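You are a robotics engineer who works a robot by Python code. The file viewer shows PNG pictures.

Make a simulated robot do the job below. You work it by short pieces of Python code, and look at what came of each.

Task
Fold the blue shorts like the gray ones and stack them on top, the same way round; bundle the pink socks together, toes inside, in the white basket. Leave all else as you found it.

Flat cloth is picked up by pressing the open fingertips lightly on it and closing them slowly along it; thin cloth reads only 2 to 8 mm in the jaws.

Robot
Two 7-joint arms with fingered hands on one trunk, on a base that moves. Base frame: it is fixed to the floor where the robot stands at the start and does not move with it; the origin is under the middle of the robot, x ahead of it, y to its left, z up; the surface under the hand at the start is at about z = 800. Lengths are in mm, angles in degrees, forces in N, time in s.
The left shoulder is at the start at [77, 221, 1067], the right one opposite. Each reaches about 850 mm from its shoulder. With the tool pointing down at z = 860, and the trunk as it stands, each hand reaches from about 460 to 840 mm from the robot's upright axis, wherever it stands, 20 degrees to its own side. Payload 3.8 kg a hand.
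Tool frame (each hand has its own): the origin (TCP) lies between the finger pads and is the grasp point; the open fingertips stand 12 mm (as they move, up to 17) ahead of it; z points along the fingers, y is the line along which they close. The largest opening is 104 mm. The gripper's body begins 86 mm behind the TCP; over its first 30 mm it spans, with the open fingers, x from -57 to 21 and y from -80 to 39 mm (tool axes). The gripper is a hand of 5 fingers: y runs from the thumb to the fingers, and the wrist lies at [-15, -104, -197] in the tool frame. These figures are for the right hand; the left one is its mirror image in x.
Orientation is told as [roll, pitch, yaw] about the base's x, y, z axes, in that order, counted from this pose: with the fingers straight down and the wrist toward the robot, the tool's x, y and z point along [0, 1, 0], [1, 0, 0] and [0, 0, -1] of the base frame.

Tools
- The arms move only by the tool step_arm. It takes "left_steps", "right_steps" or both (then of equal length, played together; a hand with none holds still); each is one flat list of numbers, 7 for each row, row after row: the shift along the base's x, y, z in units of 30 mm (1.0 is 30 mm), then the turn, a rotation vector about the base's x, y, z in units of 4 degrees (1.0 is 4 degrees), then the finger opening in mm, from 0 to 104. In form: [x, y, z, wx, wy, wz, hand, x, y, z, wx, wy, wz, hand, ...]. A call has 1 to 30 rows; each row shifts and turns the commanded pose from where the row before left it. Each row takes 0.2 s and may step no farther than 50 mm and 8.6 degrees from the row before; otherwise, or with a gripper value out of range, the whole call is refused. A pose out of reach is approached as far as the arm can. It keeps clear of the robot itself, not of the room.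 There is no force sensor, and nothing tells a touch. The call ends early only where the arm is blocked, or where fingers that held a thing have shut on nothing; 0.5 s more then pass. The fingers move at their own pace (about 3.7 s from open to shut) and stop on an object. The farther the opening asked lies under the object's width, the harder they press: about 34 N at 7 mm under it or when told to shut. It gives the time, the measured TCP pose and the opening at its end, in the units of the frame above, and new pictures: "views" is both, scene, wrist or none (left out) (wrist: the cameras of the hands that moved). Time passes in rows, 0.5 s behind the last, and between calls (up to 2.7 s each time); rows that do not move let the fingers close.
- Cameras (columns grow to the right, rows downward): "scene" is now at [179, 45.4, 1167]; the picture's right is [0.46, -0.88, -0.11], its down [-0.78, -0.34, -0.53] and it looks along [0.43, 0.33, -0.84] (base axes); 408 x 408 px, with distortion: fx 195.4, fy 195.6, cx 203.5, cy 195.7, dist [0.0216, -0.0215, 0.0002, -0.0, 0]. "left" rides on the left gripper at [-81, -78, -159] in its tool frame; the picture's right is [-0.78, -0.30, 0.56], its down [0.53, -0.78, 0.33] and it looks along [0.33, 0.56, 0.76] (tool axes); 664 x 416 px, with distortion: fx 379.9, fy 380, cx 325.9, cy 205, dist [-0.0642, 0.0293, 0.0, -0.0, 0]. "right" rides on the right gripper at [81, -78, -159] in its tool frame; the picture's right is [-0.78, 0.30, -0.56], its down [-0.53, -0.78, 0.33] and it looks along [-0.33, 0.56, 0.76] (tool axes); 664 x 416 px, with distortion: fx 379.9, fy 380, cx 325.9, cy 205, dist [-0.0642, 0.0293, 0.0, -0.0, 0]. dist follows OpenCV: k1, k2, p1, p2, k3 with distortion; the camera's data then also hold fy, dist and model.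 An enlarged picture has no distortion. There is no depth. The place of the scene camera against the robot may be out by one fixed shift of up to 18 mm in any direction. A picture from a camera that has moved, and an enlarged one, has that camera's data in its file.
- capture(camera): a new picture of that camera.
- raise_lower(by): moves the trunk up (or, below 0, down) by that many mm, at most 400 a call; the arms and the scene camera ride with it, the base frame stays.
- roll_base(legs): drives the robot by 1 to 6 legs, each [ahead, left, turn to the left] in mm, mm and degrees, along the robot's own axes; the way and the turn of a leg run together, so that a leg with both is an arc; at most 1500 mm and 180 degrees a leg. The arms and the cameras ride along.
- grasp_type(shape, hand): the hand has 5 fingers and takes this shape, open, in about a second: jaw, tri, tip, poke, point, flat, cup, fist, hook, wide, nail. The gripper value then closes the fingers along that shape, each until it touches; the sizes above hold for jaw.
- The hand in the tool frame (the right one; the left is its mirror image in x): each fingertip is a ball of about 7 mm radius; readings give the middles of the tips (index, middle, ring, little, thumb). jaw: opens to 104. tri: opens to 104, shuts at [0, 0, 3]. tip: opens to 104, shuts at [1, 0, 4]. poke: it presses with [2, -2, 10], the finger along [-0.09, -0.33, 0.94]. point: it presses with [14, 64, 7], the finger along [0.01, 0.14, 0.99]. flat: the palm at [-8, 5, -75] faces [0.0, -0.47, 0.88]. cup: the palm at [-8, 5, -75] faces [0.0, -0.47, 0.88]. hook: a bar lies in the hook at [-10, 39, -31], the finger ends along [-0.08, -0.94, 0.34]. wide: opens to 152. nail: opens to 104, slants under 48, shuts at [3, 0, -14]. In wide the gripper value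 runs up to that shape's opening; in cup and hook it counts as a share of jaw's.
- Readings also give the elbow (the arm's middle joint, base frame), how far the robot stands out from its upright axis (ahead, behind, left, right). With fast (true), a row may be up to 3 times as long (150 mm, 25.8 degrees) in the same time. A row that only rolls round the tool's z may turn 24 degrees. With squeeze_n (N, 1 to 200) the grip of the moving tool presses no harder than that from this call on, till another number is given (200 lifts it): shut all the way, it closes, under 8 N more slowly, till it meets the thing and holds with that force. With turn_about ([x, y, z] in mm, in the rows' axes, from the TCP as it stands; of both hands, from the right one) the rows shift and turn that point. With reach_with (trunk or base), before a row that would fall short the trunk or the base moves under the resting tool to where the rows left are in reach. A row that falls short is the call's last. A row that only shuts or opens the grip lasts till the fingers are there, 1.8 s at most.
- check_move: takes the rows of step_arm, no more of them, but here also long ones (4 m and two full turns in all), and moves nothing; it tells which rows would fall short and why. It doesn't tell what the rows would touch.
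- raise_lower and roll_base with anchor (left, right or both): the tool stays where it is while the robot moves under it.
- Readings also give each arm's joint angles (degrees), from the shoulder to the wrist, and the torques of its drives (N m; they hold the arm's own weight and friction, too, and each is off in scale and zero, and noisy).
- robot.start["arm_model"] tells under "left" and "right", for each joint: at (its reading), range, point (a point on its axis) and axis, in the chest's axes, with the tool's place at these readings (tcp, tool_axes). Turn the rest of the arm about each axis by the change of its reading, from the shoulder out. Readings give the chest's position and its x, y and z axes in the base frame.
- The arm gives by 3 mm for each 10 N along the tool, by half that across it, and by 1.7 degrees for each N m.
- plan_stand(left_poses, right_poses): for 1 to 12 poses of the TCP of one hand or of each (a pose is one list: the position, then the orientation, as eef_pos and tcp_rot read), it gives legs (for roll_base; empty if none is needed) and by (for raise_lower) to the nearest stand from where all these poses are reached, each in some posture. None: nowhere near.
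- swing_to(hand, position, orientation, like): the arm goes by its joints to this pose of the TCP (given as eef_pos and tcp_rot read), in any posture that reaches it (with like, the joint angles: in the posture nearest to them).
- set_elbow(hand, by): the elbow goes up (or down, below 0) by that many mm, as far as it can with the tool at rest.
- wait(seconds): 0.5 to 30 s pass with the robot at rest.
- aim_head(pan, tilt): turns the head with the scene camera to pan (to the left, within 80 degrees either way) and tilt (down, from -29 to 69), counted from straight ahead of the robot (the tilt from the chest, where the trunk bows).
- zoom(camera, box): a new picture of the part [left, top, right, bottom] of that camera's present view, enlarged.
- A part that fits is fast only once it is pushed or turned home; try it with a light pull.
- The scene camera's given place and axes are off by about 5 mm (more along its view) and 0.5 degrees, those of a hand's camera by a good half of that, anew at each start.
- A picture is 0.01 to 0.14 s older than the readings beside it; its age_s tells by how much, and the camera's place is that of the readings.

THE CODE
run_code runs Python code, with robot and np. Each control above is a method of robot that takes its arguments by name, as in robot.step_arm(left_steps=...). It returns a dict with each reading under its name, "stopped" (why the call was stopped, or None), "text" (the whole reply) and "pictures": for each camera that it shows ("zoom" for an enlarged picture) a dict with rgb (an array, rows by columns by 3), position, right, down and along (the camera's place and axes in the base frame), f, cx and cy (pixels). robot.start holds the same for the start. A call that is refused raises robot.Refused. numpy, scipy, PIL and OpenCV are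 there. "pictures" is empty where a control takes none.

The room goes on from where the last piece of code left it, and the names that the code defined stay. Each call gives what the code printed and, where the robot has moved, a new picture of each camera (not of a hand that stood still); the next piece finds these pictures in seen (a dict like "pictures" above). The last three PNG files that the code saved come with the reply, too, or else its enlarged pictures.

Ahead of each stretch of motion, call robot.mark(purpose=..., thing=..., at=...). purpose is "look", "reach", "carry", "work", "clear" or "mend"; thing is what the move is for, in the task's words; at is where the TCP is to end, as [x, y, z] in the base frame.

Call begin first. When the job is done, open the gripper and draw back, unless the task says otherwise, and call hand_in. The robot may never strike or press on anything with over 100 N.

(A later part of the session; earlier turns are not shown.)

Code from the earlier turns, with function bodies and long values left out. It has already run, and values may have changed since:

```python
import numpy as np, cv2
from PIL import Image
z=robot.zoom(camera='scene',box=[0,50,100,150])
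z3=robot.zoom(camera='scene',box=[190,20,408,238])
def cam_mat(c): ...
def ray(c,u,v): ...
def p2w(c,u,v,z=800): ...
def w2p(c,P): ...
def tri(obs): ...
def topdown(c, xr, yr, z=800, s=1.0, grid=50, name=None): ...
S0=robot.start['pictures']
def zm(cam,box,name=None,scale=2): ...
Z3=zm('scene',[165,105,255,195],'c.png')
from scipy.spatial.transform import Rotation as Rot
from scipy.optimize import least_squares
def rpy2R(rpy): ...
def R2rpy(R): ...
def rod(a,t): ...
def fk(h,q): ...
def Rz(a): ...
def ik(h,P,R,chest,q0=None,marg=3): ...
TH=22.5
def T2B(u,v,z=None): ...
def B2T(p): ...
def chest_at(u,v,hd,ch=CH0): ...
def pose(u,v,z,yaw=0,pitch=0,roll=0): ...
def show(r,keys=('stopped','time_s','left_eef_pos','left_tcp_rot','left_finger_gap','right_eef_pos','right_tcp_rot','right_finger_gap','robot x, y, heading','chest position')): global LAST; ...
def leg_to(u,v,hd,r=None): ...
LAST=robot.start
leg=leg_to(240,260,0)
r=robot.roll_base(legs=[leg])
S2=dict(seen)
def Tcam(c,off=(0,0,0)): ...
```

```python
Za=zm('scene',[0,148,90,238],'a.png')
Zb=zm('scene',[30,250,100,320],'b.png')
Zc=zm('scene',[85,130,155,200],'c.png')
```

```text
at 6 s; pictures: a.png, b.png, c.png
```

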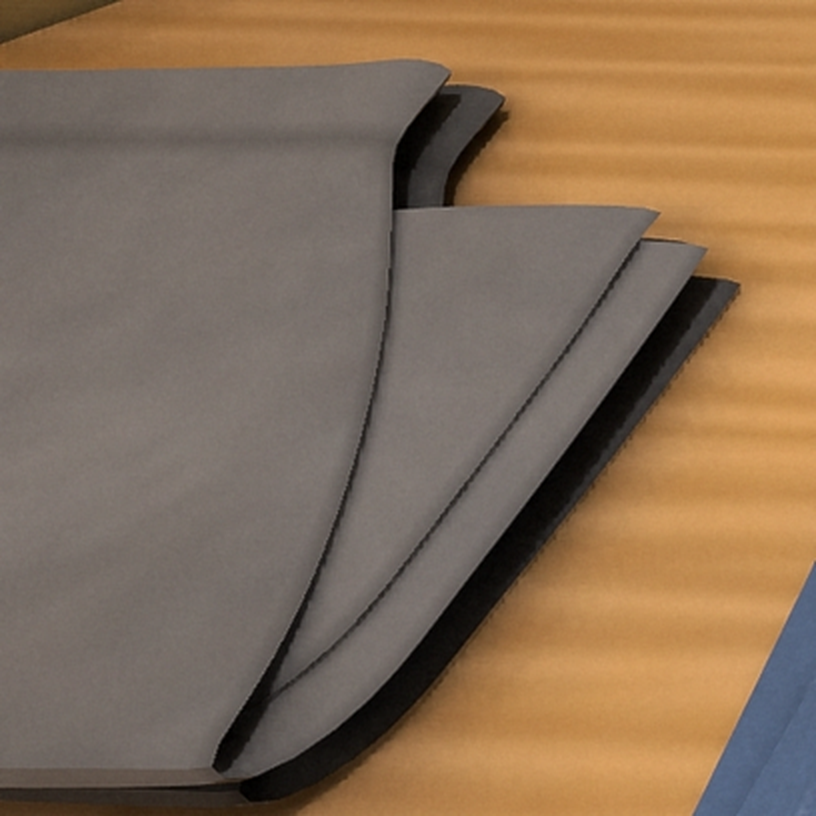

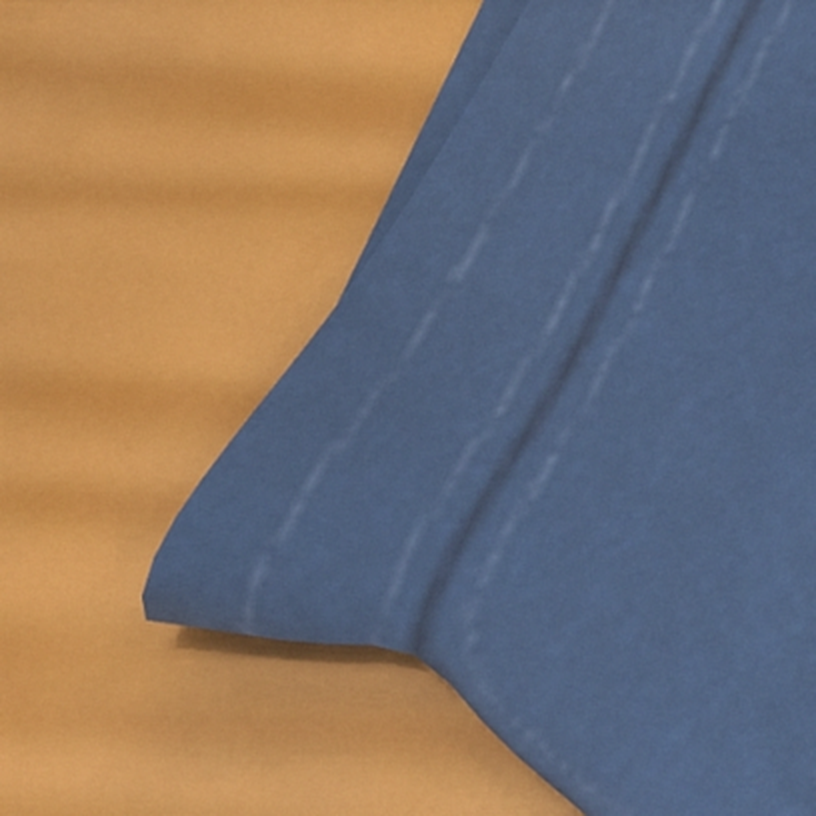

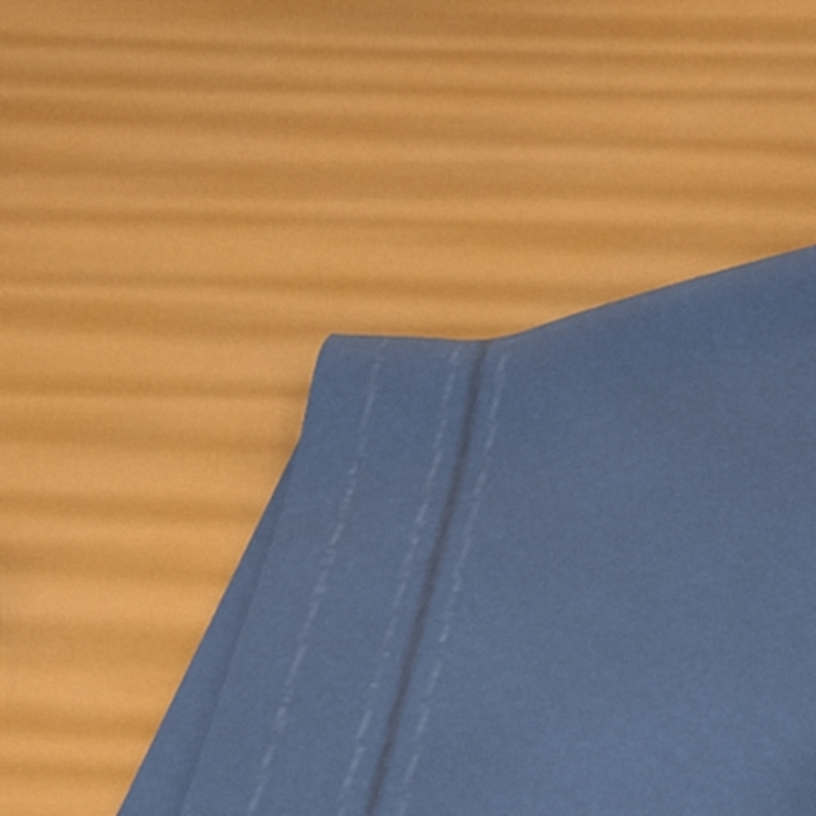

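```python
Zd=zm('scene',[250,105,350,205],'a.png')
def up(c,box,k,name):
    im=Image.fromarray(c['rgb']).crop(box).resize(((box[2]-box[0])*k,(box[3]-box[1])*k),Image.LANCZOS); im.save(name)
Z_s0b=z3['pictures']['zoom']
up(Z_s0b,(20,40,180,150),6,'b.png')
Ze=zm('scene',[175,110,245,180],'c.png')
```

```text
at 6 s; pictures: a.png, b.png, c.png
```

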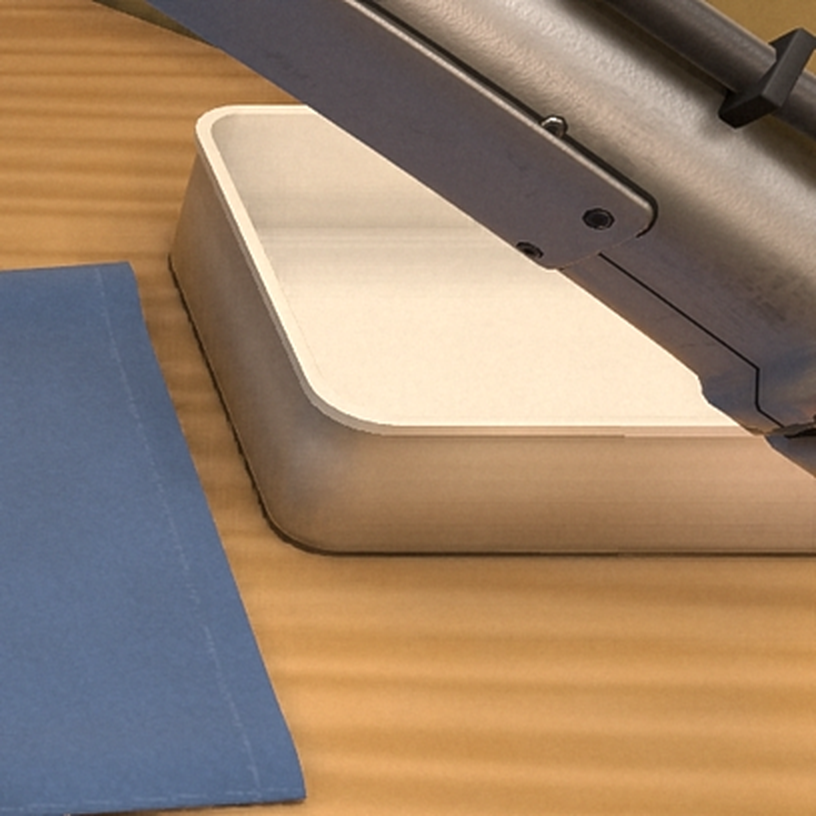

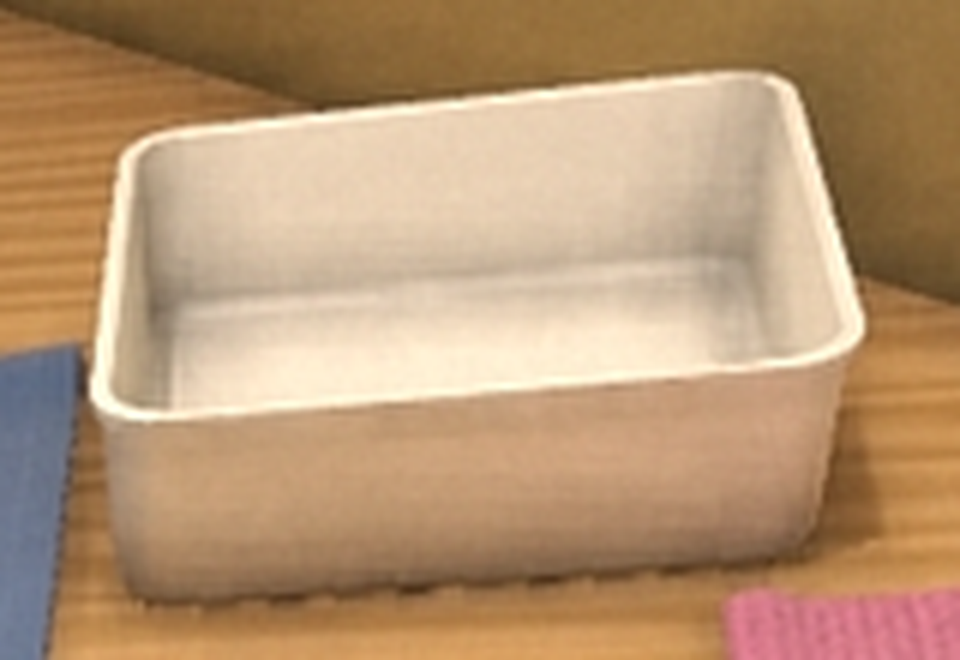

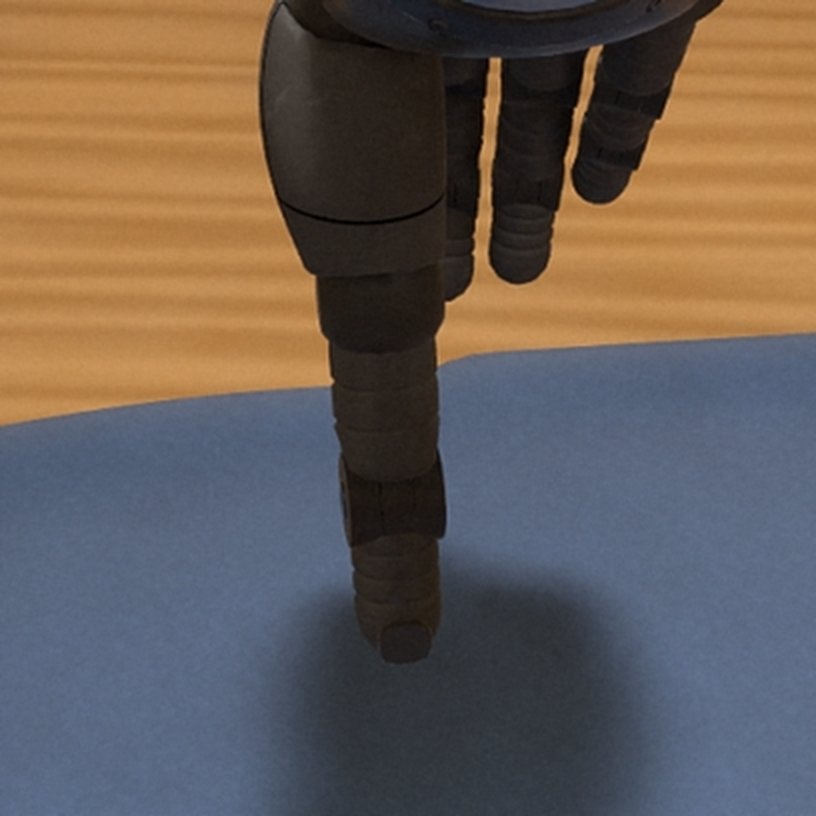

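```python
def tipsW(r,h):
    R=rpy2R(r[h+'_tcp_rot']); return np.array(r[h+'_eef_pos'])+np.array(r[h+'_fingertips'])@R.T
tp=tipsW(LAST,'right')
print(w2p(Ze,tp)*2)
tl=tipsW(robot.start,'left'); tr=tipsW(robot.start,'right')
print(w2p(Z3,tl)*2); print(w2p(z['pictures']['zoom'],tl)); print(w2p(Z_s0b,tr))
for zz in (800,850,860,870):
    print(zz,'rim front',B2T(p2w(Zd,500/2,435/2,zz)).round(),B2T(p2w(Z_s0b,20+480/6,40+395/6,zz)).round(),'left',B2T(p2w(Zd,250/2,275/2,zz)).round(),B2T(p2w(Z_s0b,20+100/6,40+270/6,zz)).round(),'back',B2T(p2w(Zd,260/2,104/2,zz)).round(),B2T(p2w(Z_s0b,20+450/6,40+98/6,zz)).round(),'right',B2T(p2w(Z_s0b,20+835/6,40+200/6,zz)).round())
print('bottom',B2T(p2w(Zd,500/2,553/2,800)),B2T(p2w(Zd,215/2,380/2,800)),B2T(p2w(Z_s0b,20+480/6,40+585/6,800)))
print('hem corners',B2T(p2w(Zd,131/2,263/2,803)),B2T(p2w(Zd,305/2,800/2,803)))
print('waist far',B2T(p2w(Zc,330/2,335/2,806)),B2T(p2w(Zc,485/2,341/2,804)),'near',B2T(p2w(Zb,145/2,620/2,806)),B2T(p2w(Zb,420/2,655/2,804)))
topdown(Tcam(S2['right']),(750,1100),(0,450),z=803,s=2,grid=50,name='a.png');
```

```text
[[334.82916946 247.67002772]
 [409.66563048 247.85911587]
 [492.23304047 230.38104805]
 [567.59864547 153.54471931]
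 [367.92791322 594.05629969]]
[[634.7128614  388.87030271]
 [604.44182632 374.50528906]
 [570.06383713 343.7055836 ]
 [521.88062164 269.03678532]
 [248.79636533 550.6657152 ]]
[[308.95747143 173.98932258]
 [292.07047106 170.19967449]
 [267.11487136 157.09414676]
 [216.79434214 117.77126904]
 [109.24199504 307.9434112 ]]
[[267.84315661 152.04676918]
 [283.39266977 154.46000109]
 [303.01451037 153.53824503]
 [328.6633854  139.72657129]
 [256.95311543 216.34098904]]
800 rim front [915. -53. 800.] [959. -75. 800.] left [1018.   15.  800.] [1073.   63.  800.] back [1159.  -23.  800.] [1195.  -70.  800.] right [1079. -204.  800.]
850 rim front [853. -11. 850.] [853. -68. 850.] left [942.  48. 850.] [952.  50. 850.] back [1064.   15.  850.] [1057.  -64.  850.] right [ 957. -180.  850.]
860 rim front [840.  -3. 860.] [832. -67. 860.] left [926.  54. 860.] [928.  48. 860.] back [1045.   22.  860.] [1029.  -63.  860.] right [ 932. -175.  860.]
870 rim front [827.   6. 870.] [811. -66. 870.] left [911.  61. 870.] [904.  46. 870.] back [1026.   30.  870.] [1002.  -62.  870.] right [ 908. -170.  870.]
bottom [851.26521495 -31.36322916 800.        ] [947.14140298  45.14928307 800.        ] [842.15141394 -71.43737633 800.        ]
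hem corners [1021.46786545   63.99051691  803.        ] [738.87592139  65.61747329 803.        ]
waist far [897.15207184 541.38345494 806.        ] [897.81379861 502.35476149 804.        ] near [510.41698938 542.02253163 806.        ] [506.87963984 499.96807863 804.        ]
at 6 s; pictures: a.png
```

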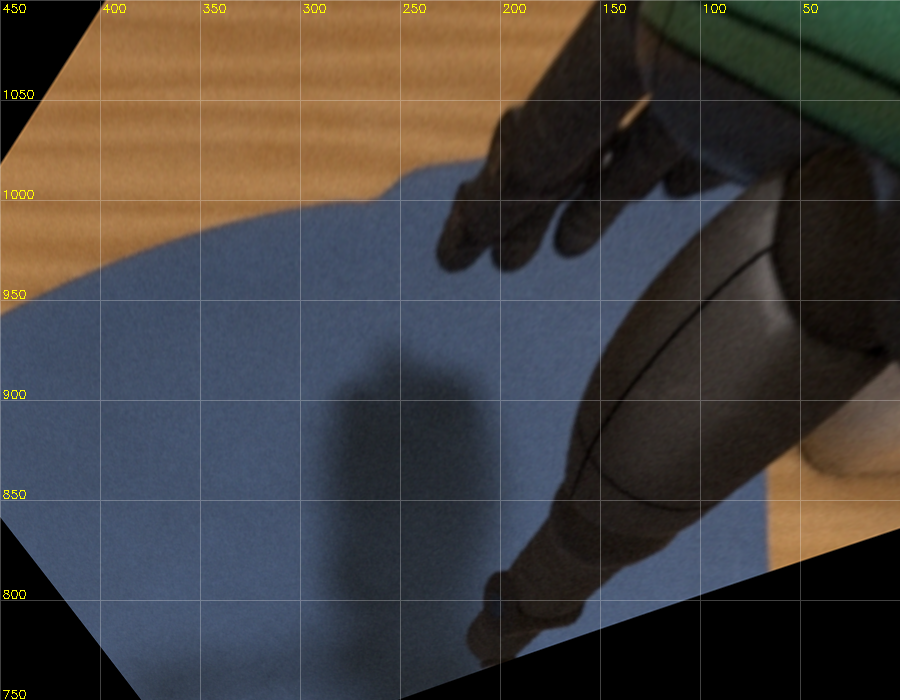

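```python
def corr(c,x,hd):
    d=dict(c); M=cam_mat(c).T@Rot.from_rotvec(np.radians(x[3:6])).as_matrix()
    d['right'],d['down'],d['along']=M[:,0],M[:,1],M[:,2]
    d['position']=np.array(c['position'])+Rz(hd)@np.array(x[:3]); return d
zS0=z['pictures']['zoom']
obs=[(Ze,23.8,tp[4],398/2,615/2),(Ze,23.8,tp[2],520/2,253/2),(Ze,23.8,tp[3],599/2,177/2),(Ze,23.8,tp[1],444/2,270/2),
     (Z3,0,tl[0],618/2,403/2),(Z3,0,tl[4],225/2,570/2),(zS0,0,tl[0],316,191),(zS0,0,tl[4],112,322),(Z_s0b,0,tr[4],263,222)]
# table features: (hand cam, px), (scene cam, hd, px)
feat=[((S0['left'],338,149),[(S2['scene'],23.8,211,213),(S0['scene'],0,143.5,117.5)]),
      ((S0['left'],411,16),[(Zd,23.8,305/2,800/2),(S0['scene'],0,204,107.5)]),
      ((S0['left'],456,27),[(S2['scene'],23.8,297,227),(S0['scene'],0,201.5,123)]),
      ((S2['right'],335,142),[(Ze,23.8,476/2,354/2)])]
def f(x):
    e=[]
    for c,hd,P,u,v in obs:
        cc=corr(c,x,hd); d=ray(cc,u,v); e+=list(np.cross(P-cc['position'],d)/2)
    for (hc,u,v),ls in feat:
        P=p2w(hc,u,v,x[6])
        for c,hd,u2,v2 in ls:
            cc=corr(c,x,hd); e+=list(np.cross(P-cc['position'],ray(cc,u2,v2))/3)
    return np.array(e+list(x[:3]/15)+list(x[3:6]/0.5))
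s=least_squares(f,np.array([0,0,0,0,0,0,803.])); XS=s.x; print(XS.round(2)); print(f(XS).round(1))
def sc(c,r=None):
    r=r or LAST
    return Tcam(corr(c,XS,r['robot x, y, heading'][2]))
for n,c,u,v,zz in [('hemfar',Zd,131/2,263/2,803),('heminfar',Zd,305/2,400,803),('wfar',Zc,165,167,806),('wfar2',Zc,242,170,804),('wnear',Zb,72,310,806),('wnear2',Zb,210,327,804),('crotch',S2['scene'],211,213,803),('heminnear',S2['scene'],297,227,803),('hemnear',S2['scene'],356,406,803),('rim',Zd,125,137,850),('wc',S2['scene'],116,213,803)]:
    print(n,p2w(sc(c),u,v,zz).round())
```

```text
[ 7.3000e+00  3.3100e+00  3.8000e-01  1.7000e-01 -1.6000e-01 -1.7000e-01
  8.0416e+02]
[ 0.3 -1.2 -0.2  0.1 -0.6 -0.2 -0.  -0.5 -0.3 -0.3 -0.8 -0.8  1.1 -0.2
  0.8  0.9  0.3  1.  -1.7  0.5 -0.8 -0.7 -0.2 -0.8 -0.5 -1.  -0.4  1.4
  0.4  1.1 -0.2  1.   1.1  1.5  1.1  1.2 -0.2  0.8  0.3  1.2  0.3  0.8
 -0.2  1.8  1.  -1.5 -0.4 -2.4  0.5  0.2  0.   0.3 -0.3 -0.3]
hemfar [1034.   69.  803.]
heminfar [749.  70. 803.]
wfar [907. 548. 806.]
wfar2 [908. 509. 804.]
wnear [518. 547. 806.]
wnear2 [515. 504. 804.]
crotch [715. 257. 803.]
heminnear [681.  66. 803.]
hemnear [401.  63. 803.]
rim [954.  52. 850.]
wc [711. 480. 803.]
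at 6 s; pictures: none, as the robot has not moved
```

```python
from scipy.interpolate import PchipInterpolator
from scipy.spatial.transform import Slerp
def RT(yaw=0,pitch=0,roll=0): return rpy2R([roll,pitch,yaw+TH])
def cur(h,r=None):
    r=r or LAST
    return np.array(r[h+'_eef_pos'],float),rpy2R(r[h+'_tcp_rot'])
GAP={'left':104.,'right':104.}
def W(u,v,z,yaw=0,pitch=0,roll=0,g=None): return (T2B(u,v,z),RT(yaw,pitch,roll),g)
def path(h,wps,n,ts=None,ease=True,start=None):
    p0,r0=start or cur(h)
    P=[p0]+[w[0] for w in wps]; Rs=[r0]+[w[1] for w in wps]; G=[GAP[h]]
    for w in wps: G.append(G[-1] if w[2] is None else w[2])
    if ts is None:
        d=[max(np.linalg.norm(P[i+1]-P[i]),5*np.degrees(Rot.from_matrix(Rs[i+1]@Rs[i].T).magnitude()),1e-3) for i in range(len(wps))]
        ts=np.cumsum(d)/np.sum(d)
    ts=np.concatenate([[0],ts]); t=np.arange(n+1)/n
    if ease: t=0.5*t+0.5*(0.5-0.5*np.cos(np.pi*t))
    t=np.clip(t,0,ts[-1])
    Pi=PchipInterpolator(ts,np.array([B2T(p) for p in P]))(t); Pi=np.array([T2B(*p) for p in Pi])
    Ri=Slerp(ts,Rot.from_matrix(np.array(Rs)))(t); Gi=np.interp(t,ts,G)
    rows=[]
    for i in range(n):
        dp=Pi[i+1]-Pi[i]; dw=np.degrees((Ri[i+1]*Ri[i].inv()).as_rotvec())
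        assert np.linalg.norm(dp)<49.5 and np.linalg.norm(dw)<8.5,(h,i,np.linalg.norm(dp),np.linalg.norm(dw))
        rows.append(list(dp/30)+list(dw/4)+[float(Gi[i+1])])
    return rows
def flat(rows): return [float(x) for r in rows for x in r]
def go(L=None,R=None,views='none',check=False,**kw):
    a={}
    if L is not None: a['left_steps']=flat(L)
    if R is not None: a['right_steps']=flat(R)
    if check:
        r=robot.check_move(**a); print(r['text'][:900]); return r
    if views!='none': a['views']=views
    r=robot.step_arm(**a,**kw)
    if L is not None: GAP['left']=L[-1][6]
    if R is not None: GAP['right']=R[-1][6]
    show(r); return r
Lr=path('left',[W(875,522,850,g=46)],13)
Rr=path('right',[W(998,114,870,g=46)],13)
go(Lr,Rr,check=True)
L2=path('left',[W(875,522,812,g=46)],4,start=W(875,522,850)[:2]); R2=path('right',[W(998,114,812,g=46)],4,start=W(998,114,870)[:2])
go(Lr+L2,Rr+R2,check=True);
```

```text
every row is in reach
left fingertips at the last pose, as now bent (base frame): [[664.0, 835.0, 846.0], [659.0, 852.0, 845.0], [653.0, 868.0, 849.0], [645.0, 880.0, 868.0], [554.0, 796.0, 847.0]]
right fingertips at the last pose, as now bent (base frame): [[930.0, 517.0, 867.0], [937.0, 501.0, 866.0], [943.0, 485.0, 870.0], [947.0, 471.0, 889.0], [824.0, 466.0, 868.0]]
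every row is in reach
left fingertips at the last pose, as now bent (base frame): [[664.0, 835.0, 808.0], [659.0, 852.0, 807.0], [653.0, 868.0, 811.0], [645.0, 880.0, 830.0], [554.0, 796.0, 809.0]]
right fingertips at the last pose, as now bent (base frame): [[930.0, 517.0, 809.0], [937.0, 501.0, 808.0], [943.0, 485.0, 812.0], [947.0, 471.0, 831.0], [824.0, 466.0, 810.0]]
at 6 s; pictures: scene
```

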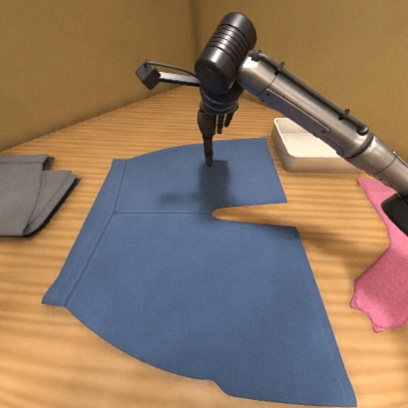

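```python
robot.mark(purpose='reach',thing='blue shorts',at=list(T2B(998,114,815)))
r=go(Lr,Rr,views='both')
print(r['left_fingertips'],r['right_fingertips'],r['left_joint torques'],r['right_joint torques'])
S3=r['pictures']
def overlay(c,r,xr,yr,z,s,name,hands=('left','right')):
    im=topdown(c,xr,yr,z=z,s=s,grid=50)
    for h in hands:
        for t in tipsW(r,h):
            t=B2T(t); cv2.circle(im,(int((yr[1]-t[1])*s),int((xr[1]-t[0])*s)),int(7*s),(255,0,0),1)
    Image.fromarray(im).save(name)
overlay(Tcam(S3['left']),r,(750,1050),(380,680),804,3,'a.png')
overlay(Tcam(S3['right']),r,(850,1150),(0,300),804,3,'b.png')
```

```text
stopped : None
time_s : 8.7
left_eef_pos : [608.9, 818.3, 848.5]
left_tcp_rot : [0.1, 0.0, 22.4]
left_finger_gap : 45.8
right_eef_pos : [877.8, 488.9, 869.2]
right_tcp_rot : [0.0, 0.1, 22.5]
right_finger_gap : 46.5
robot x, y, heading : [122.5, 335.0, 23.8]
chest position : [154.4, 349.3, 1076.4]
left T: [875.7 523.  848.5] q [-50.2, 129.9, 51.8, 94.9, 75.6, -44.4, 52.2] elbow [ 499.  698. 1141.]
right T: [998.1 115.8 869.2] q [88.1, 20.0, -56.6, 54.8, 43.8, -70.4, 29.2] elbow [ 598.  -29. 1007.]
robot T [241.4 262.6] 1.3
[[-4.8, 30.0, 3.8], [10.9, 30.8, 4.0], [26.3, 31.2, 0.2], [42.8, 33.3, -12.1], [0.4, -30.4, 1.9]] [[5.7, 30.5, 3.7], [-11.2, 30.0, 3.7], [-26.9, 31.0, 0.2], [-42.9, 32.3, -11.7], [0.0, -31.1, 3.4]] [15.15, 2.58, 7.88, -2.04, -0.55, 0.56, 0.04] [19.06, 1.07, 6.48, 2.79, -0.34, 0.57, 0.18]
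at 9 s; pictures: scene, right, left, a.png, b.png
```

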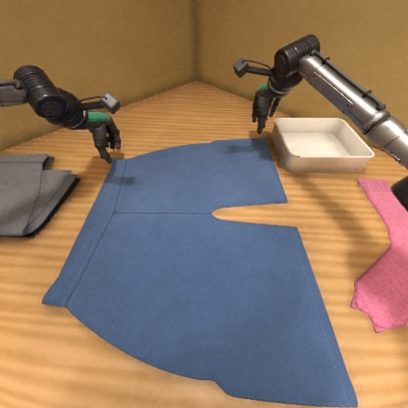

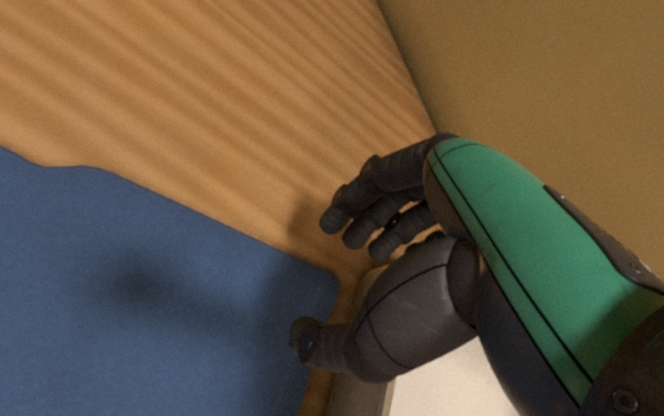

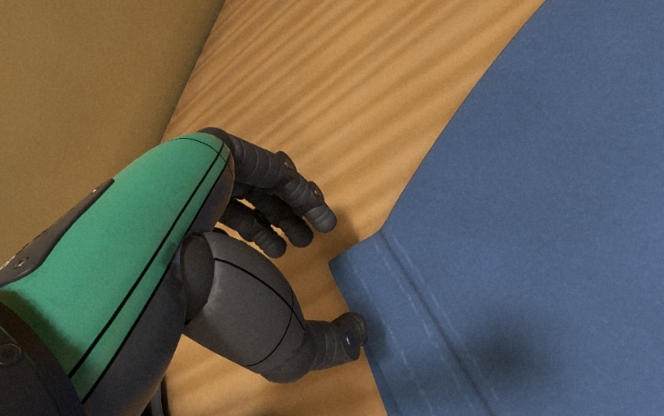

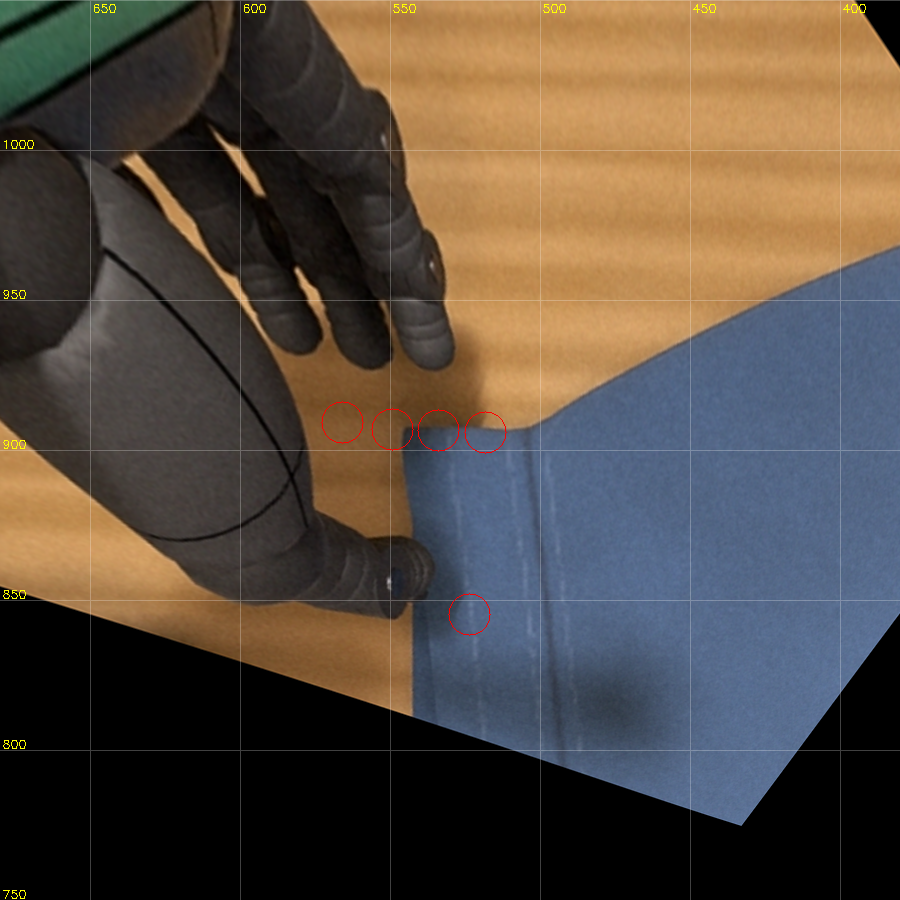

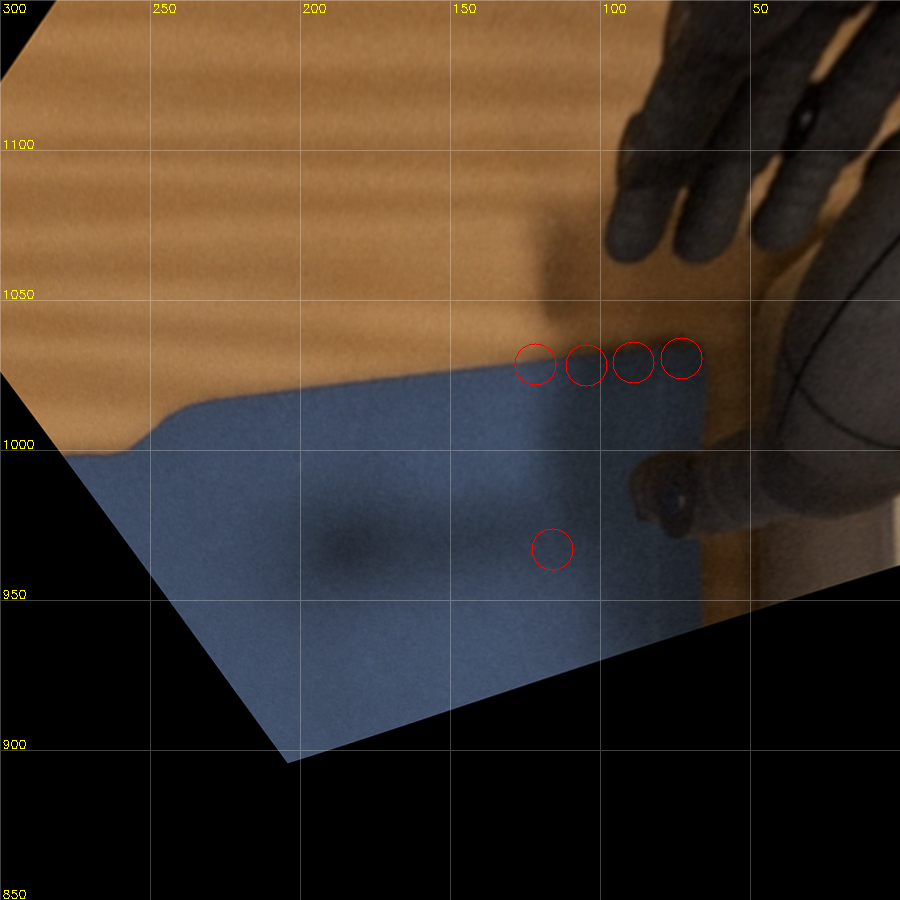

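```python
def hp(im,s=6):
    g=im.astype(np.float32).mean(2); return cv2.GaussianBlur(g,(0,0),1.0)-cv2.GaussianBlur(g,(0,0),s*2)
def sweep(c1,c2,xr,yr,zs):
    out=[]
    for zz in zs:
        a=hp(topdown(c1,xr,yr,z=zz,s=2,grid=0))[15:-15,15:-15]; b=hp(topdown(c2,xr,yr,z=zz,s=2,grid=0))[15:-15,15:-15]
        out.append(float((a*b).sum()/np.sqrt((a*a).sum()*(b*b).sum())))
    return np.array(out)
zs=np.arange(785,816,1.)
for nm,c1,c2,xr,yr in [('L',S2['left'],S3['left'],(990,1080),(560,640)),('L0',S0['left'],S3['left'],(960,1060),(400,520)),('R',S2['right'],S3['right'],(1030,1130),(230,280)),('Redge',S2['right'],S3['right'],(985,1040),(215,275)),('LR',S3['left'],S2['right'],(960,1060),(400,500))]:
    o=sweep(Tcam(c1),Tcam(c2),xr,yr,zs); print(nm,zs[o.argmax()],o.max().round(2),o[::3].round(2))
```

```text
code15:8: RuntimeWarning: invalid value encountered in scalar divide
  out.append(float((a*b).sum()/np.sqrt((a*a).sum()*(b*b).sum())))
L 797.0 nan [0.07 0.07 0.07 0.08  nan  nan  nan  nan  nan  nan  nan]
L0 815.0 0.14 [ 0.02  0.02  0.02 -0.   -0.06 -0.08 -0.05  0.01  0.05  0.09  0.14]
R 800.0 0.9 [-0.64 -0.38  0.05  0.48  0.79  0.9   0.75  0.38 -0.1  -0.48 -0.7 ]
Redge 804.0 0.56 [-0.12 -0.08  0.    0.13  0.26  0.42  0.55  0.53  0.36  0.17  0.02]
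LR 785.0 0.19 [0.19 0.17 0.16 0.15 0.15 0.12 0.1  0.1  0.1  0.09 0.11]
at 9 s; pictures: none, as the robot has not moved
```

```python
def chest(r): return (np.array(r['chest position']),np.array(r['chest axes']).T)
def jac(h,r):
    q=np.array(r[h+'_joint angles'],float); cR=chest(r)[1]; J=[]
    p0=fk(h,q)[0]
    for i in range(7):
        d=q.copy(); d[i]+=0.01; J.append(cR@(fk(h,d)[0]-p0)/np.radians(0.01)/1000)
    return np.array(J)
def force(h,r,r0):
    dt=np.array(r[h+'_joint torques'])-np.array(r0[h+'_joint torques'])
    return (Rz(-TH)@np.linalg.lstsq(jac(h,r),-dt,rcond=None)[0]).round(1)
ra=go(path('left',[W(875,520,820)],4),path('right',[W(998,114,820)],4))
rb=go(path('left',[W(875,520,811)],3),path('right',[W(998,114,811)],3),views='wrist')
for h in('left','right'): print(h,force(h,rb,ra),rb[h+'_fingertips'],ra[h+'_joint torques'],rb[h+'_joint torques'])
```

```text
stopped : None
time_s : 10.2
left_eef_pos : [609.5, 815.9, 819.7]
left_tcp_rot : [-0.4, 0.0, 22.4]
left_finger_gap : 46.2
right_eef_pos : [878.8, 487.0, 820.1]
right_tcp_rot : [0.0, 0.1, 22.5]
right_finger_gap : 46.5
robot x, y, heading : [122.5, 335.0, 23.8]
chest position : [154.6, 349.3, 1076.6]
left T: [875.3 520.5 819.7] q [-53.4, 130.6, 50.9, 94.4, 72.2, -41.5, 55.4] elbow [ 506.  695. 1131.]
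right T: [998.3 113.6 820.1] q [84.1, 20.1, -58.2, 53.8, 42.7, -65.3, 30.1] elbow [592. -29. 988.]
robot T [241.4 262.6] 1.3
stopped : None
time_s : 11.2
left_eef_pos : [609.4, 814.5, 811.7]
left_tcp_rot : [0.0, 0.1, 22.4]
left_finger_gap : 46.2
right_eef_pos : [878.7, 486.9, 811.3]
right_tcp_rot : [0.0, -0.3, 22.5]
right_finger_gap : 46.5
robot x, y, heading : [122.5, 335.0, 23.8]
chest position : [154.5, 349.1, 1076.6]
left T: [874.7 519.3 811.7] q [-54.1, 131.2, 50.5, 94.3, 70.8, -41.1, 56.8] elbow [ 508.  693. 1129.]
right T: [998.1 113.6 811.3] q [83.1, 20.3, -58.3, 54.1, 42.0, -64.1, 30.7] elbow [590. -30. 983.]
robot T [241.4 262.6] 1.3
left [-0.1  0.5 -0.1] [[-4.8, 30.0, 3.8], [10.9, 30.8, 4.0], [26.3, 31.2, 0.2], [42.8, 33.3, -12.1], [0.4, -30.4, 1.9]] [14.79, 2.16, 8.16, -2.04, -0.45, 0.51, -0.02] [15.17, 2.78, 7.91, -1.91, -0.46, 0.45, 0.0]
right [-1.6 -1.   1.2] [[5.7, 30.5, 3.7], [-11.2, 30.0, 3.7], [-26.9, 31.0, 0.2], [-42.9, 32.3, -11.7], [0.0, -31.1, 3.4]] [20.3, 1.14, 6.53, 2.68, -0.27, 0.49, 0.15] [19.98, 0.37, 6.49, 2.36, -0.18, 0.56, 0.09]
at 11 s; pictures: scene, right, left
```

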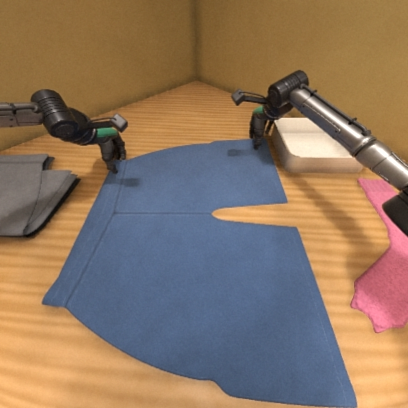

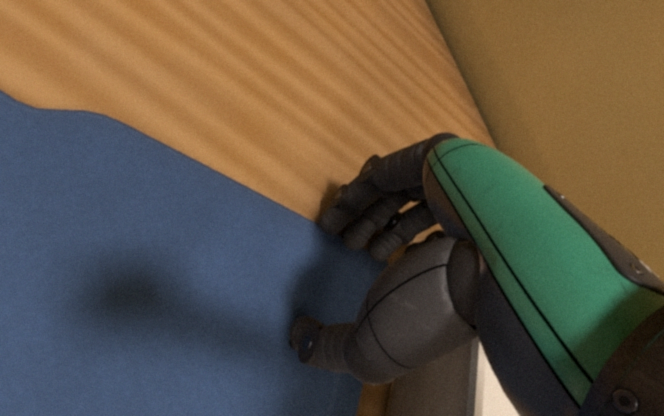

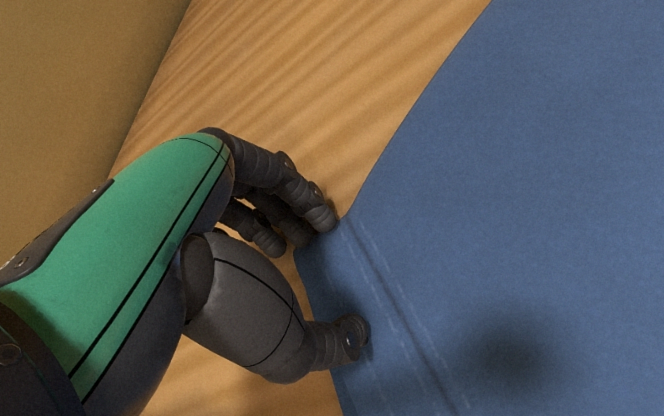

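```python
def rel(du=0,dv=0,dz=0,g=None,h=None,n=1):
    d=Rz(TH)@np.array([du,dv,dz],float)/30/n
    return [list(d)+[0,0,0,GAP[h] if g is None else g] for i in range(n)]
rc=go(rel(0,0,-3,h='left'),rel(-2,0,-3,h='right'))
for h in('left','right'): print(h,force(h,rc,ra),rc[h+'_fingertips'],rc[h+'_joint torques'])
zm('left',[230,170,430,400],'a.png',1);zm('right',[240,170,440,400],'b.png',1);zm('scene',[80,120,150,190],'c.png');
```

```text
stopped : None
time_s : 11.9
left_eef_pos : [609.3, 814.6, 810.0]
left_tcp_rot : [0.0, 0.0, 22.4]
left_finger_gap : 46.2
right_eef_pos : [877.0, 486.7, 810.2]
right_tcp_rot : [0.0, -0.4, 22.5]
right_finger_gap : 46.2
robot x, y, heading : [122.5, 335.0, 23.8]
chest position : [154.0, 348.9, 1076.7]
left T: [874.7 519.4 810. ] q [-54.3, 131.3, 50.4, 94.1, 70.7, -40.8, 56.9] elbow [ 509.  693. 1129.]
right T: [996.5 114.  810.2] q [82.8, 20.5, -58.3, 54.6, 41.9, -64.1, 30.9] elbow [589. -31. 982.]
robot T [241.4 262.6] 1.3
left [-2.1  0.9  3.6] [[-4.8, 30.0, 3.8], [10.9, 30.8, 4.0], [26.3, 31.2, 0.2], [42.8, 33.3, -12.1], [0.4, -30.4, 1.9]] [13.52, 3.0, 7.11, -1.95, -0.32, 0.3, -0.01]
right [-1.2 -1.4  4.5] [[5.7, 30.5, 3.7], [-11.2, 30.0, 3.7], [-26.9, 31.0, 0.2], [-42.9, 32.3, -11.7], [0.5, -29.7, 3.0]] [17.57, 0.02, 5.69, 1.66, 0.1, 0.13, 0.05]
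at 12 s; pictures: scene, a.png, b.png, c.png
```

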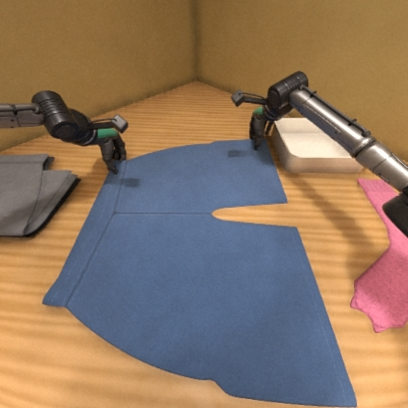

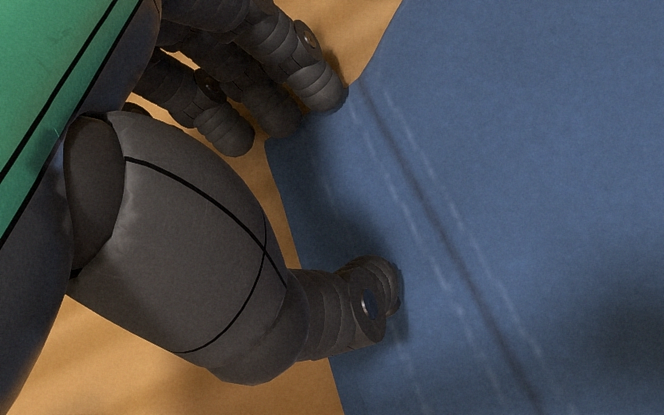

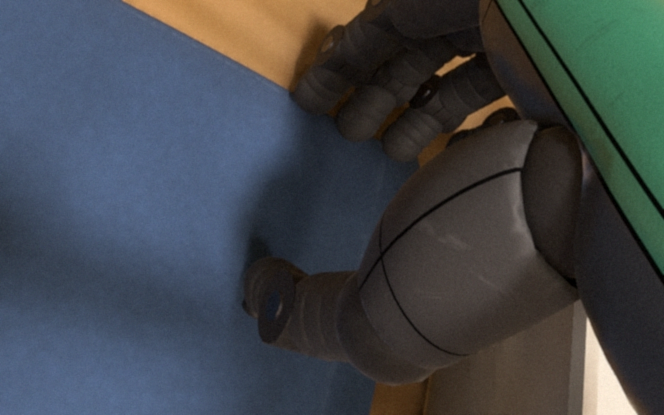

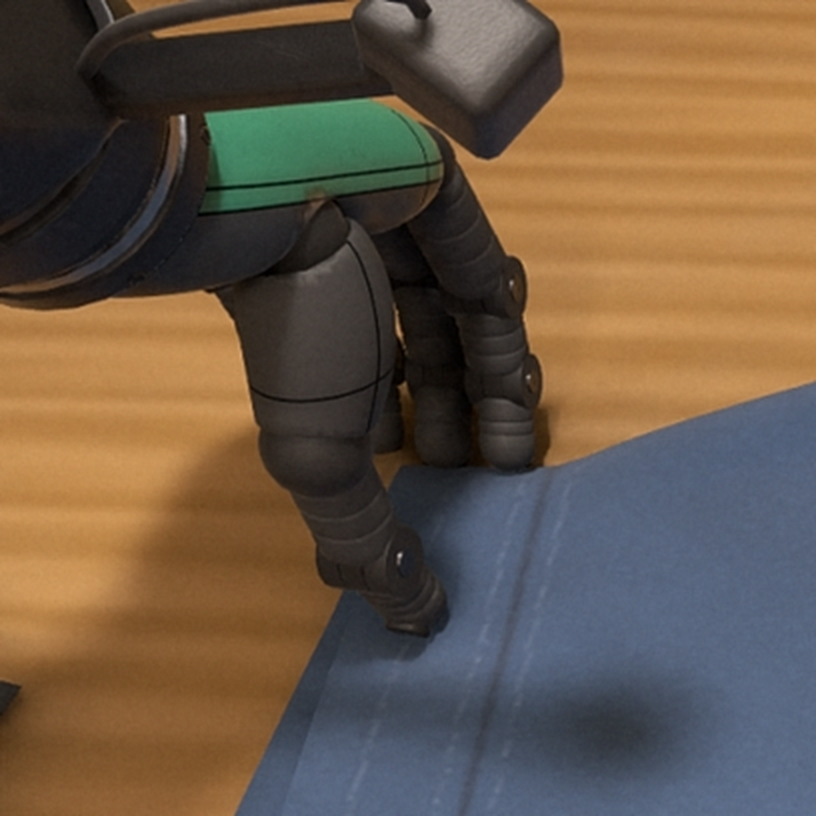

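```python
def rake(h,d,g0,dz=-1.0,step=5.,hold=2,share=0.5):
    # close from g0 to 0; TCP moves along table-frame direction d by share of the closing
    gs=list(np.arange(g0-step,11,-step))+[0]; rows=[]; g=g0
    d=np.array(list(d)+[0.])
    for i,gn in enumerate(gs):
        m=(g-gn)*share if gn>0 else step*share
        rows.append(list(Rz(TH)@(d*m+np.array([0,0,dz if i==0 else 0]))/30)+[0,0,0,float(gn)]); g=gn
    rows.append(list(Rz(TH)@(d*step*share*0.6)/30)+[0,0,0,0.])
    rows+=[[0]*6+[0.]]*hold
    return rows
robot.mark(purpose='reach',thing='blue shorts',at=list(T2B(977,114,810)))
rd=go(rake('left',(-1,0),46),rake('right',(-1,0),46))
for h in('left','right'): print(h,force(h,rd,ra),rd[h+'_fingertips'],rd[h+'_joint torques'])
zm('left',[230,170,430,400],'a.png',1);zm('right',[240,170,440,400],'b.png',1);zm('scene',[80,120,150,190],'c.png');
```

```text
stopped : None
time_s : 14.4
left_eef_pos : [592.6, 806.3, 810.3]
left_tcp_rot : [-0.1, -0.3, 22.3]
left_finger_gap : 6.6
right_eef_pos : [859.3, 478.1, 809.4]
right_tcp_rot : [0.1, -0.5, 22.5]
right_finger_gap : 4.9
robot x, y, heading : [122.5, 334.9, 23.8]
chest position : [153.7, 348.4, 1076.8]
left T: [856.  518.1 810.3] q [-52.6, 128.4, 49.4, 99.4, 67.1, -41.8, 60.1] elbow [ 497.  703. 1130.]
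right T: [976.9 112.9 809.4] q [80.2, 24.6, -58.1, 63.4, 40.8, -66.6, 34.4] elbow [580. -51. 972.]
robot T [241.3 262.5] 1.3
left [ 1.9 -1.   4.9] [[-5.0, 12.6, 3.9], [10.3, 11.0, 3.3], [26.4, 5.9, 0.4], [42.3, 7.7, -11.8], [-1.5, -0.4, -1.6]] [11.77, 1.84, 5.24, -1.32, -0.14, -0.24, -0.13]
right [ 1.4 -0.6  5.2] [[7.3, 12.7, 3.6], [-12.2, 6.2, 1.9], [-27.2, 5.6, 0.6], [-41.7, 6.9, -11.7], [2.9, 1.3, -2.6]] [15.87, 0.87, 5.6, 2.2, 0.07, 0.04, 0.1]
at 15 s; pictures: scene, right, left, a.png, b.png, c.png
```

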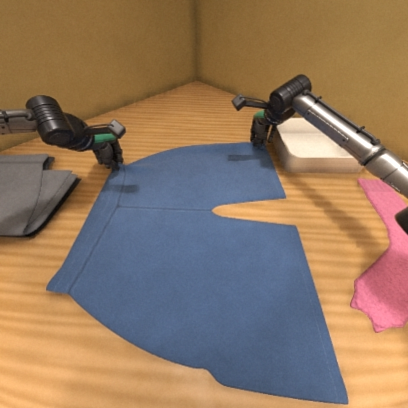

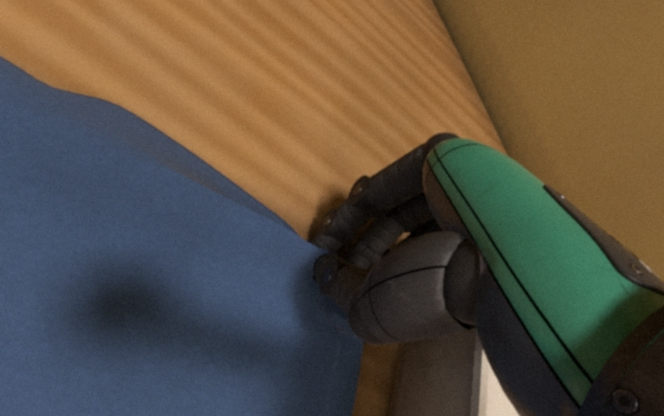

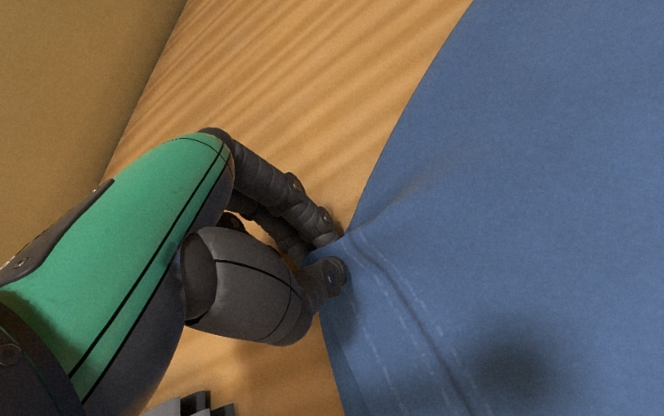

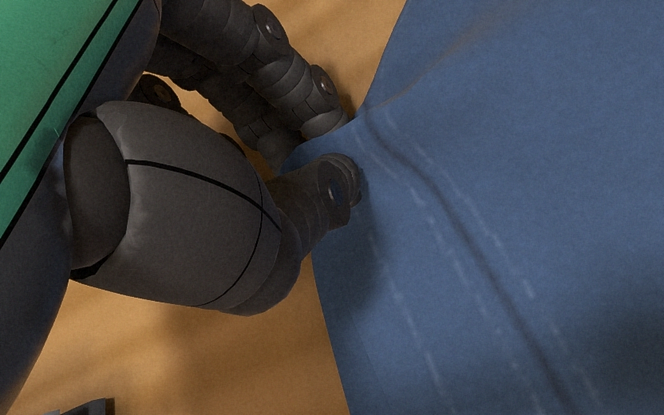

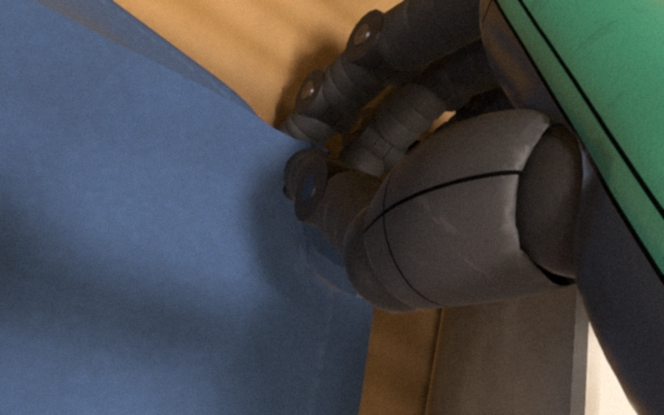

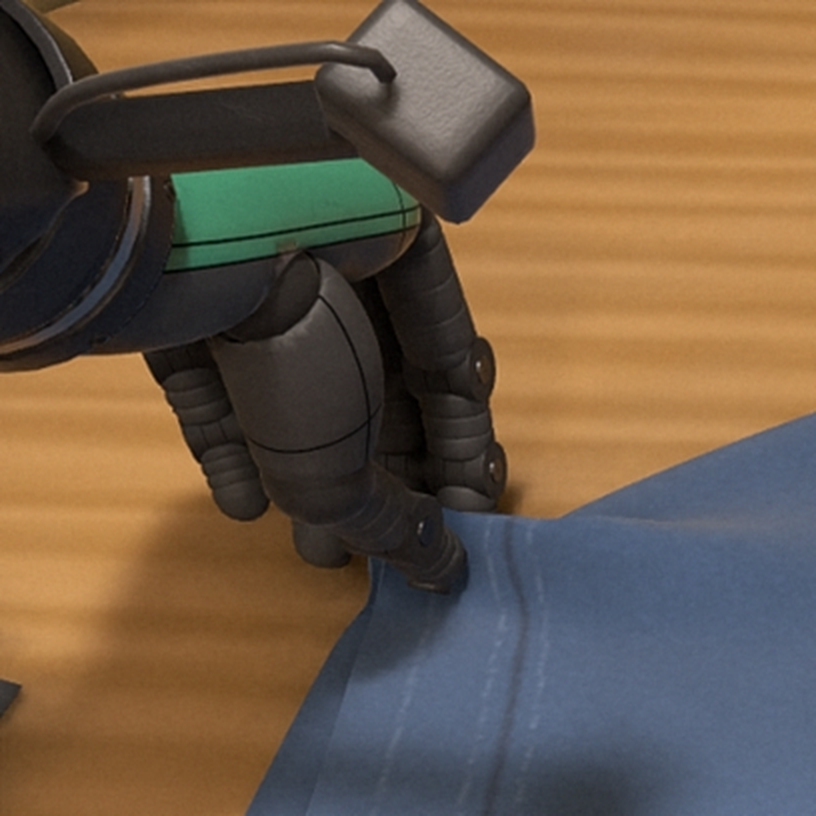

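```python
topdown(sc(seen['scene']),(350,1100),(-50,700),z=804,s=1.2,grid=50,name='a.png')
ch=chest(LAST)
for back in (0,150,200,250):
  for pit in (0,-20,-40):
    c=(ch[0]-T2B(back,0,0),ch[1])
    a=ik('right',T2B(470,112,828),RT(0,pit),c,LAST['right_joint angles'])
    b=ik('left',T2B(590,518,828),RT(0,pit),c,LAST['left_joint angles'])
    print(back,pit,'R',a[0].round(),round(a[1]),round(a[2]),B2T(a[3][3]).round(),'L',b[0].round(),round(b[1]),round(b[2]),B2T(b[3][3]).round())
```

```text
0 0 R [ 109.   19. -106.  141.   75. -112.  126.] 85 27 [ 604.  -21. 1087.] L [-18.  82.  26. 141.  65. -70.  47.] 39 12 [ 312.  776. 1029.]
0 -20 R [ 123.  -20. -123.  141.   81. -112.  169.] 85 26 [ 572.  170. 1140.] L [-49.  52.  42. 141.  62. -32.  12.] 66 18 [172. 726. 973.]
0 -40 R [ 127.  -20. -127.  141.   77. -112.  169.] 94 28 [ 567.  169. 1157.] L [-63.  54.  14. 141.  83.  40. -44.] 44 13 [ 153.  724. 1002.]
150 0 R [ 72.  61. -66. 141.  48. -94.  74.] 29 8 [ 320. -197.  991.] L [-45. 108.  48. 127.  56. -55.  65.] 0 0 [ 260.  758. 1109.]
150 -20 R [  89.   47.  -99.  141.   21. -104.   96.] 63 15 [ 382. -149. 1009.] L [-55.  98.  49. 137.  17. -52.  84.] 0 0 [ 218.  772. 1072.]
150 -40 R [ 17.  58. -70. 141. -68. -83.  93.] 42 11 [ 192. -189.  889.] L [-63.  97.  41. 139. -27. -57. 110.] 0 0 [ 212.  773. 1058.]
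200 0 R [ 66.  63. -61. 141.  41. -88.  71.] 4 1 [ 253. -205.  985.] L [-46. 117.  48. 116.  61. -49.  64.] 0 0 [ 248.  737. 1128.]
200 -20 R [ 65.  59. -72. 141.  15. -88.  79.] 39 7 [ 263. -192.  967.] L [-57. 107.  52. 127.  21. -49.  86.] 0 0 [ 211.  760. 1085.]
200 -40 R [ 25.  59. -63. 141. -50. -77.  89.] 32 6 [ 168. -194.  901.] L [-63. 106.  44. 130. -22. -56. 114.] 0 0 [ 207.  762. 1070.]
250 0 R [ 64.  58. -57. 133.  40. -86.  65.] 0 0 [ 216. -191.  969.] L [-49. 126.  49. 104.  68. -45.  60.] 0 0 [ 232.  712. 1136.]
250 -20 R [ 56.  64. -62. 141.  11. -78.  76.] 5 1 [ 185. -205.  963.] L [-60. 115.  56. 116.  24. -45.  86.] 0 0 [ 198.  743. 1093.]
250 -40 R [ 38.  63. -63. 141. -30. -73.  87.] 8 1 [ 148. -205.  931.] L [-63. 114.  46. 120. -18. -53. 118.] 0 0 [ 195.  745. 1080.]
at 15 s; pictures: a.png
```

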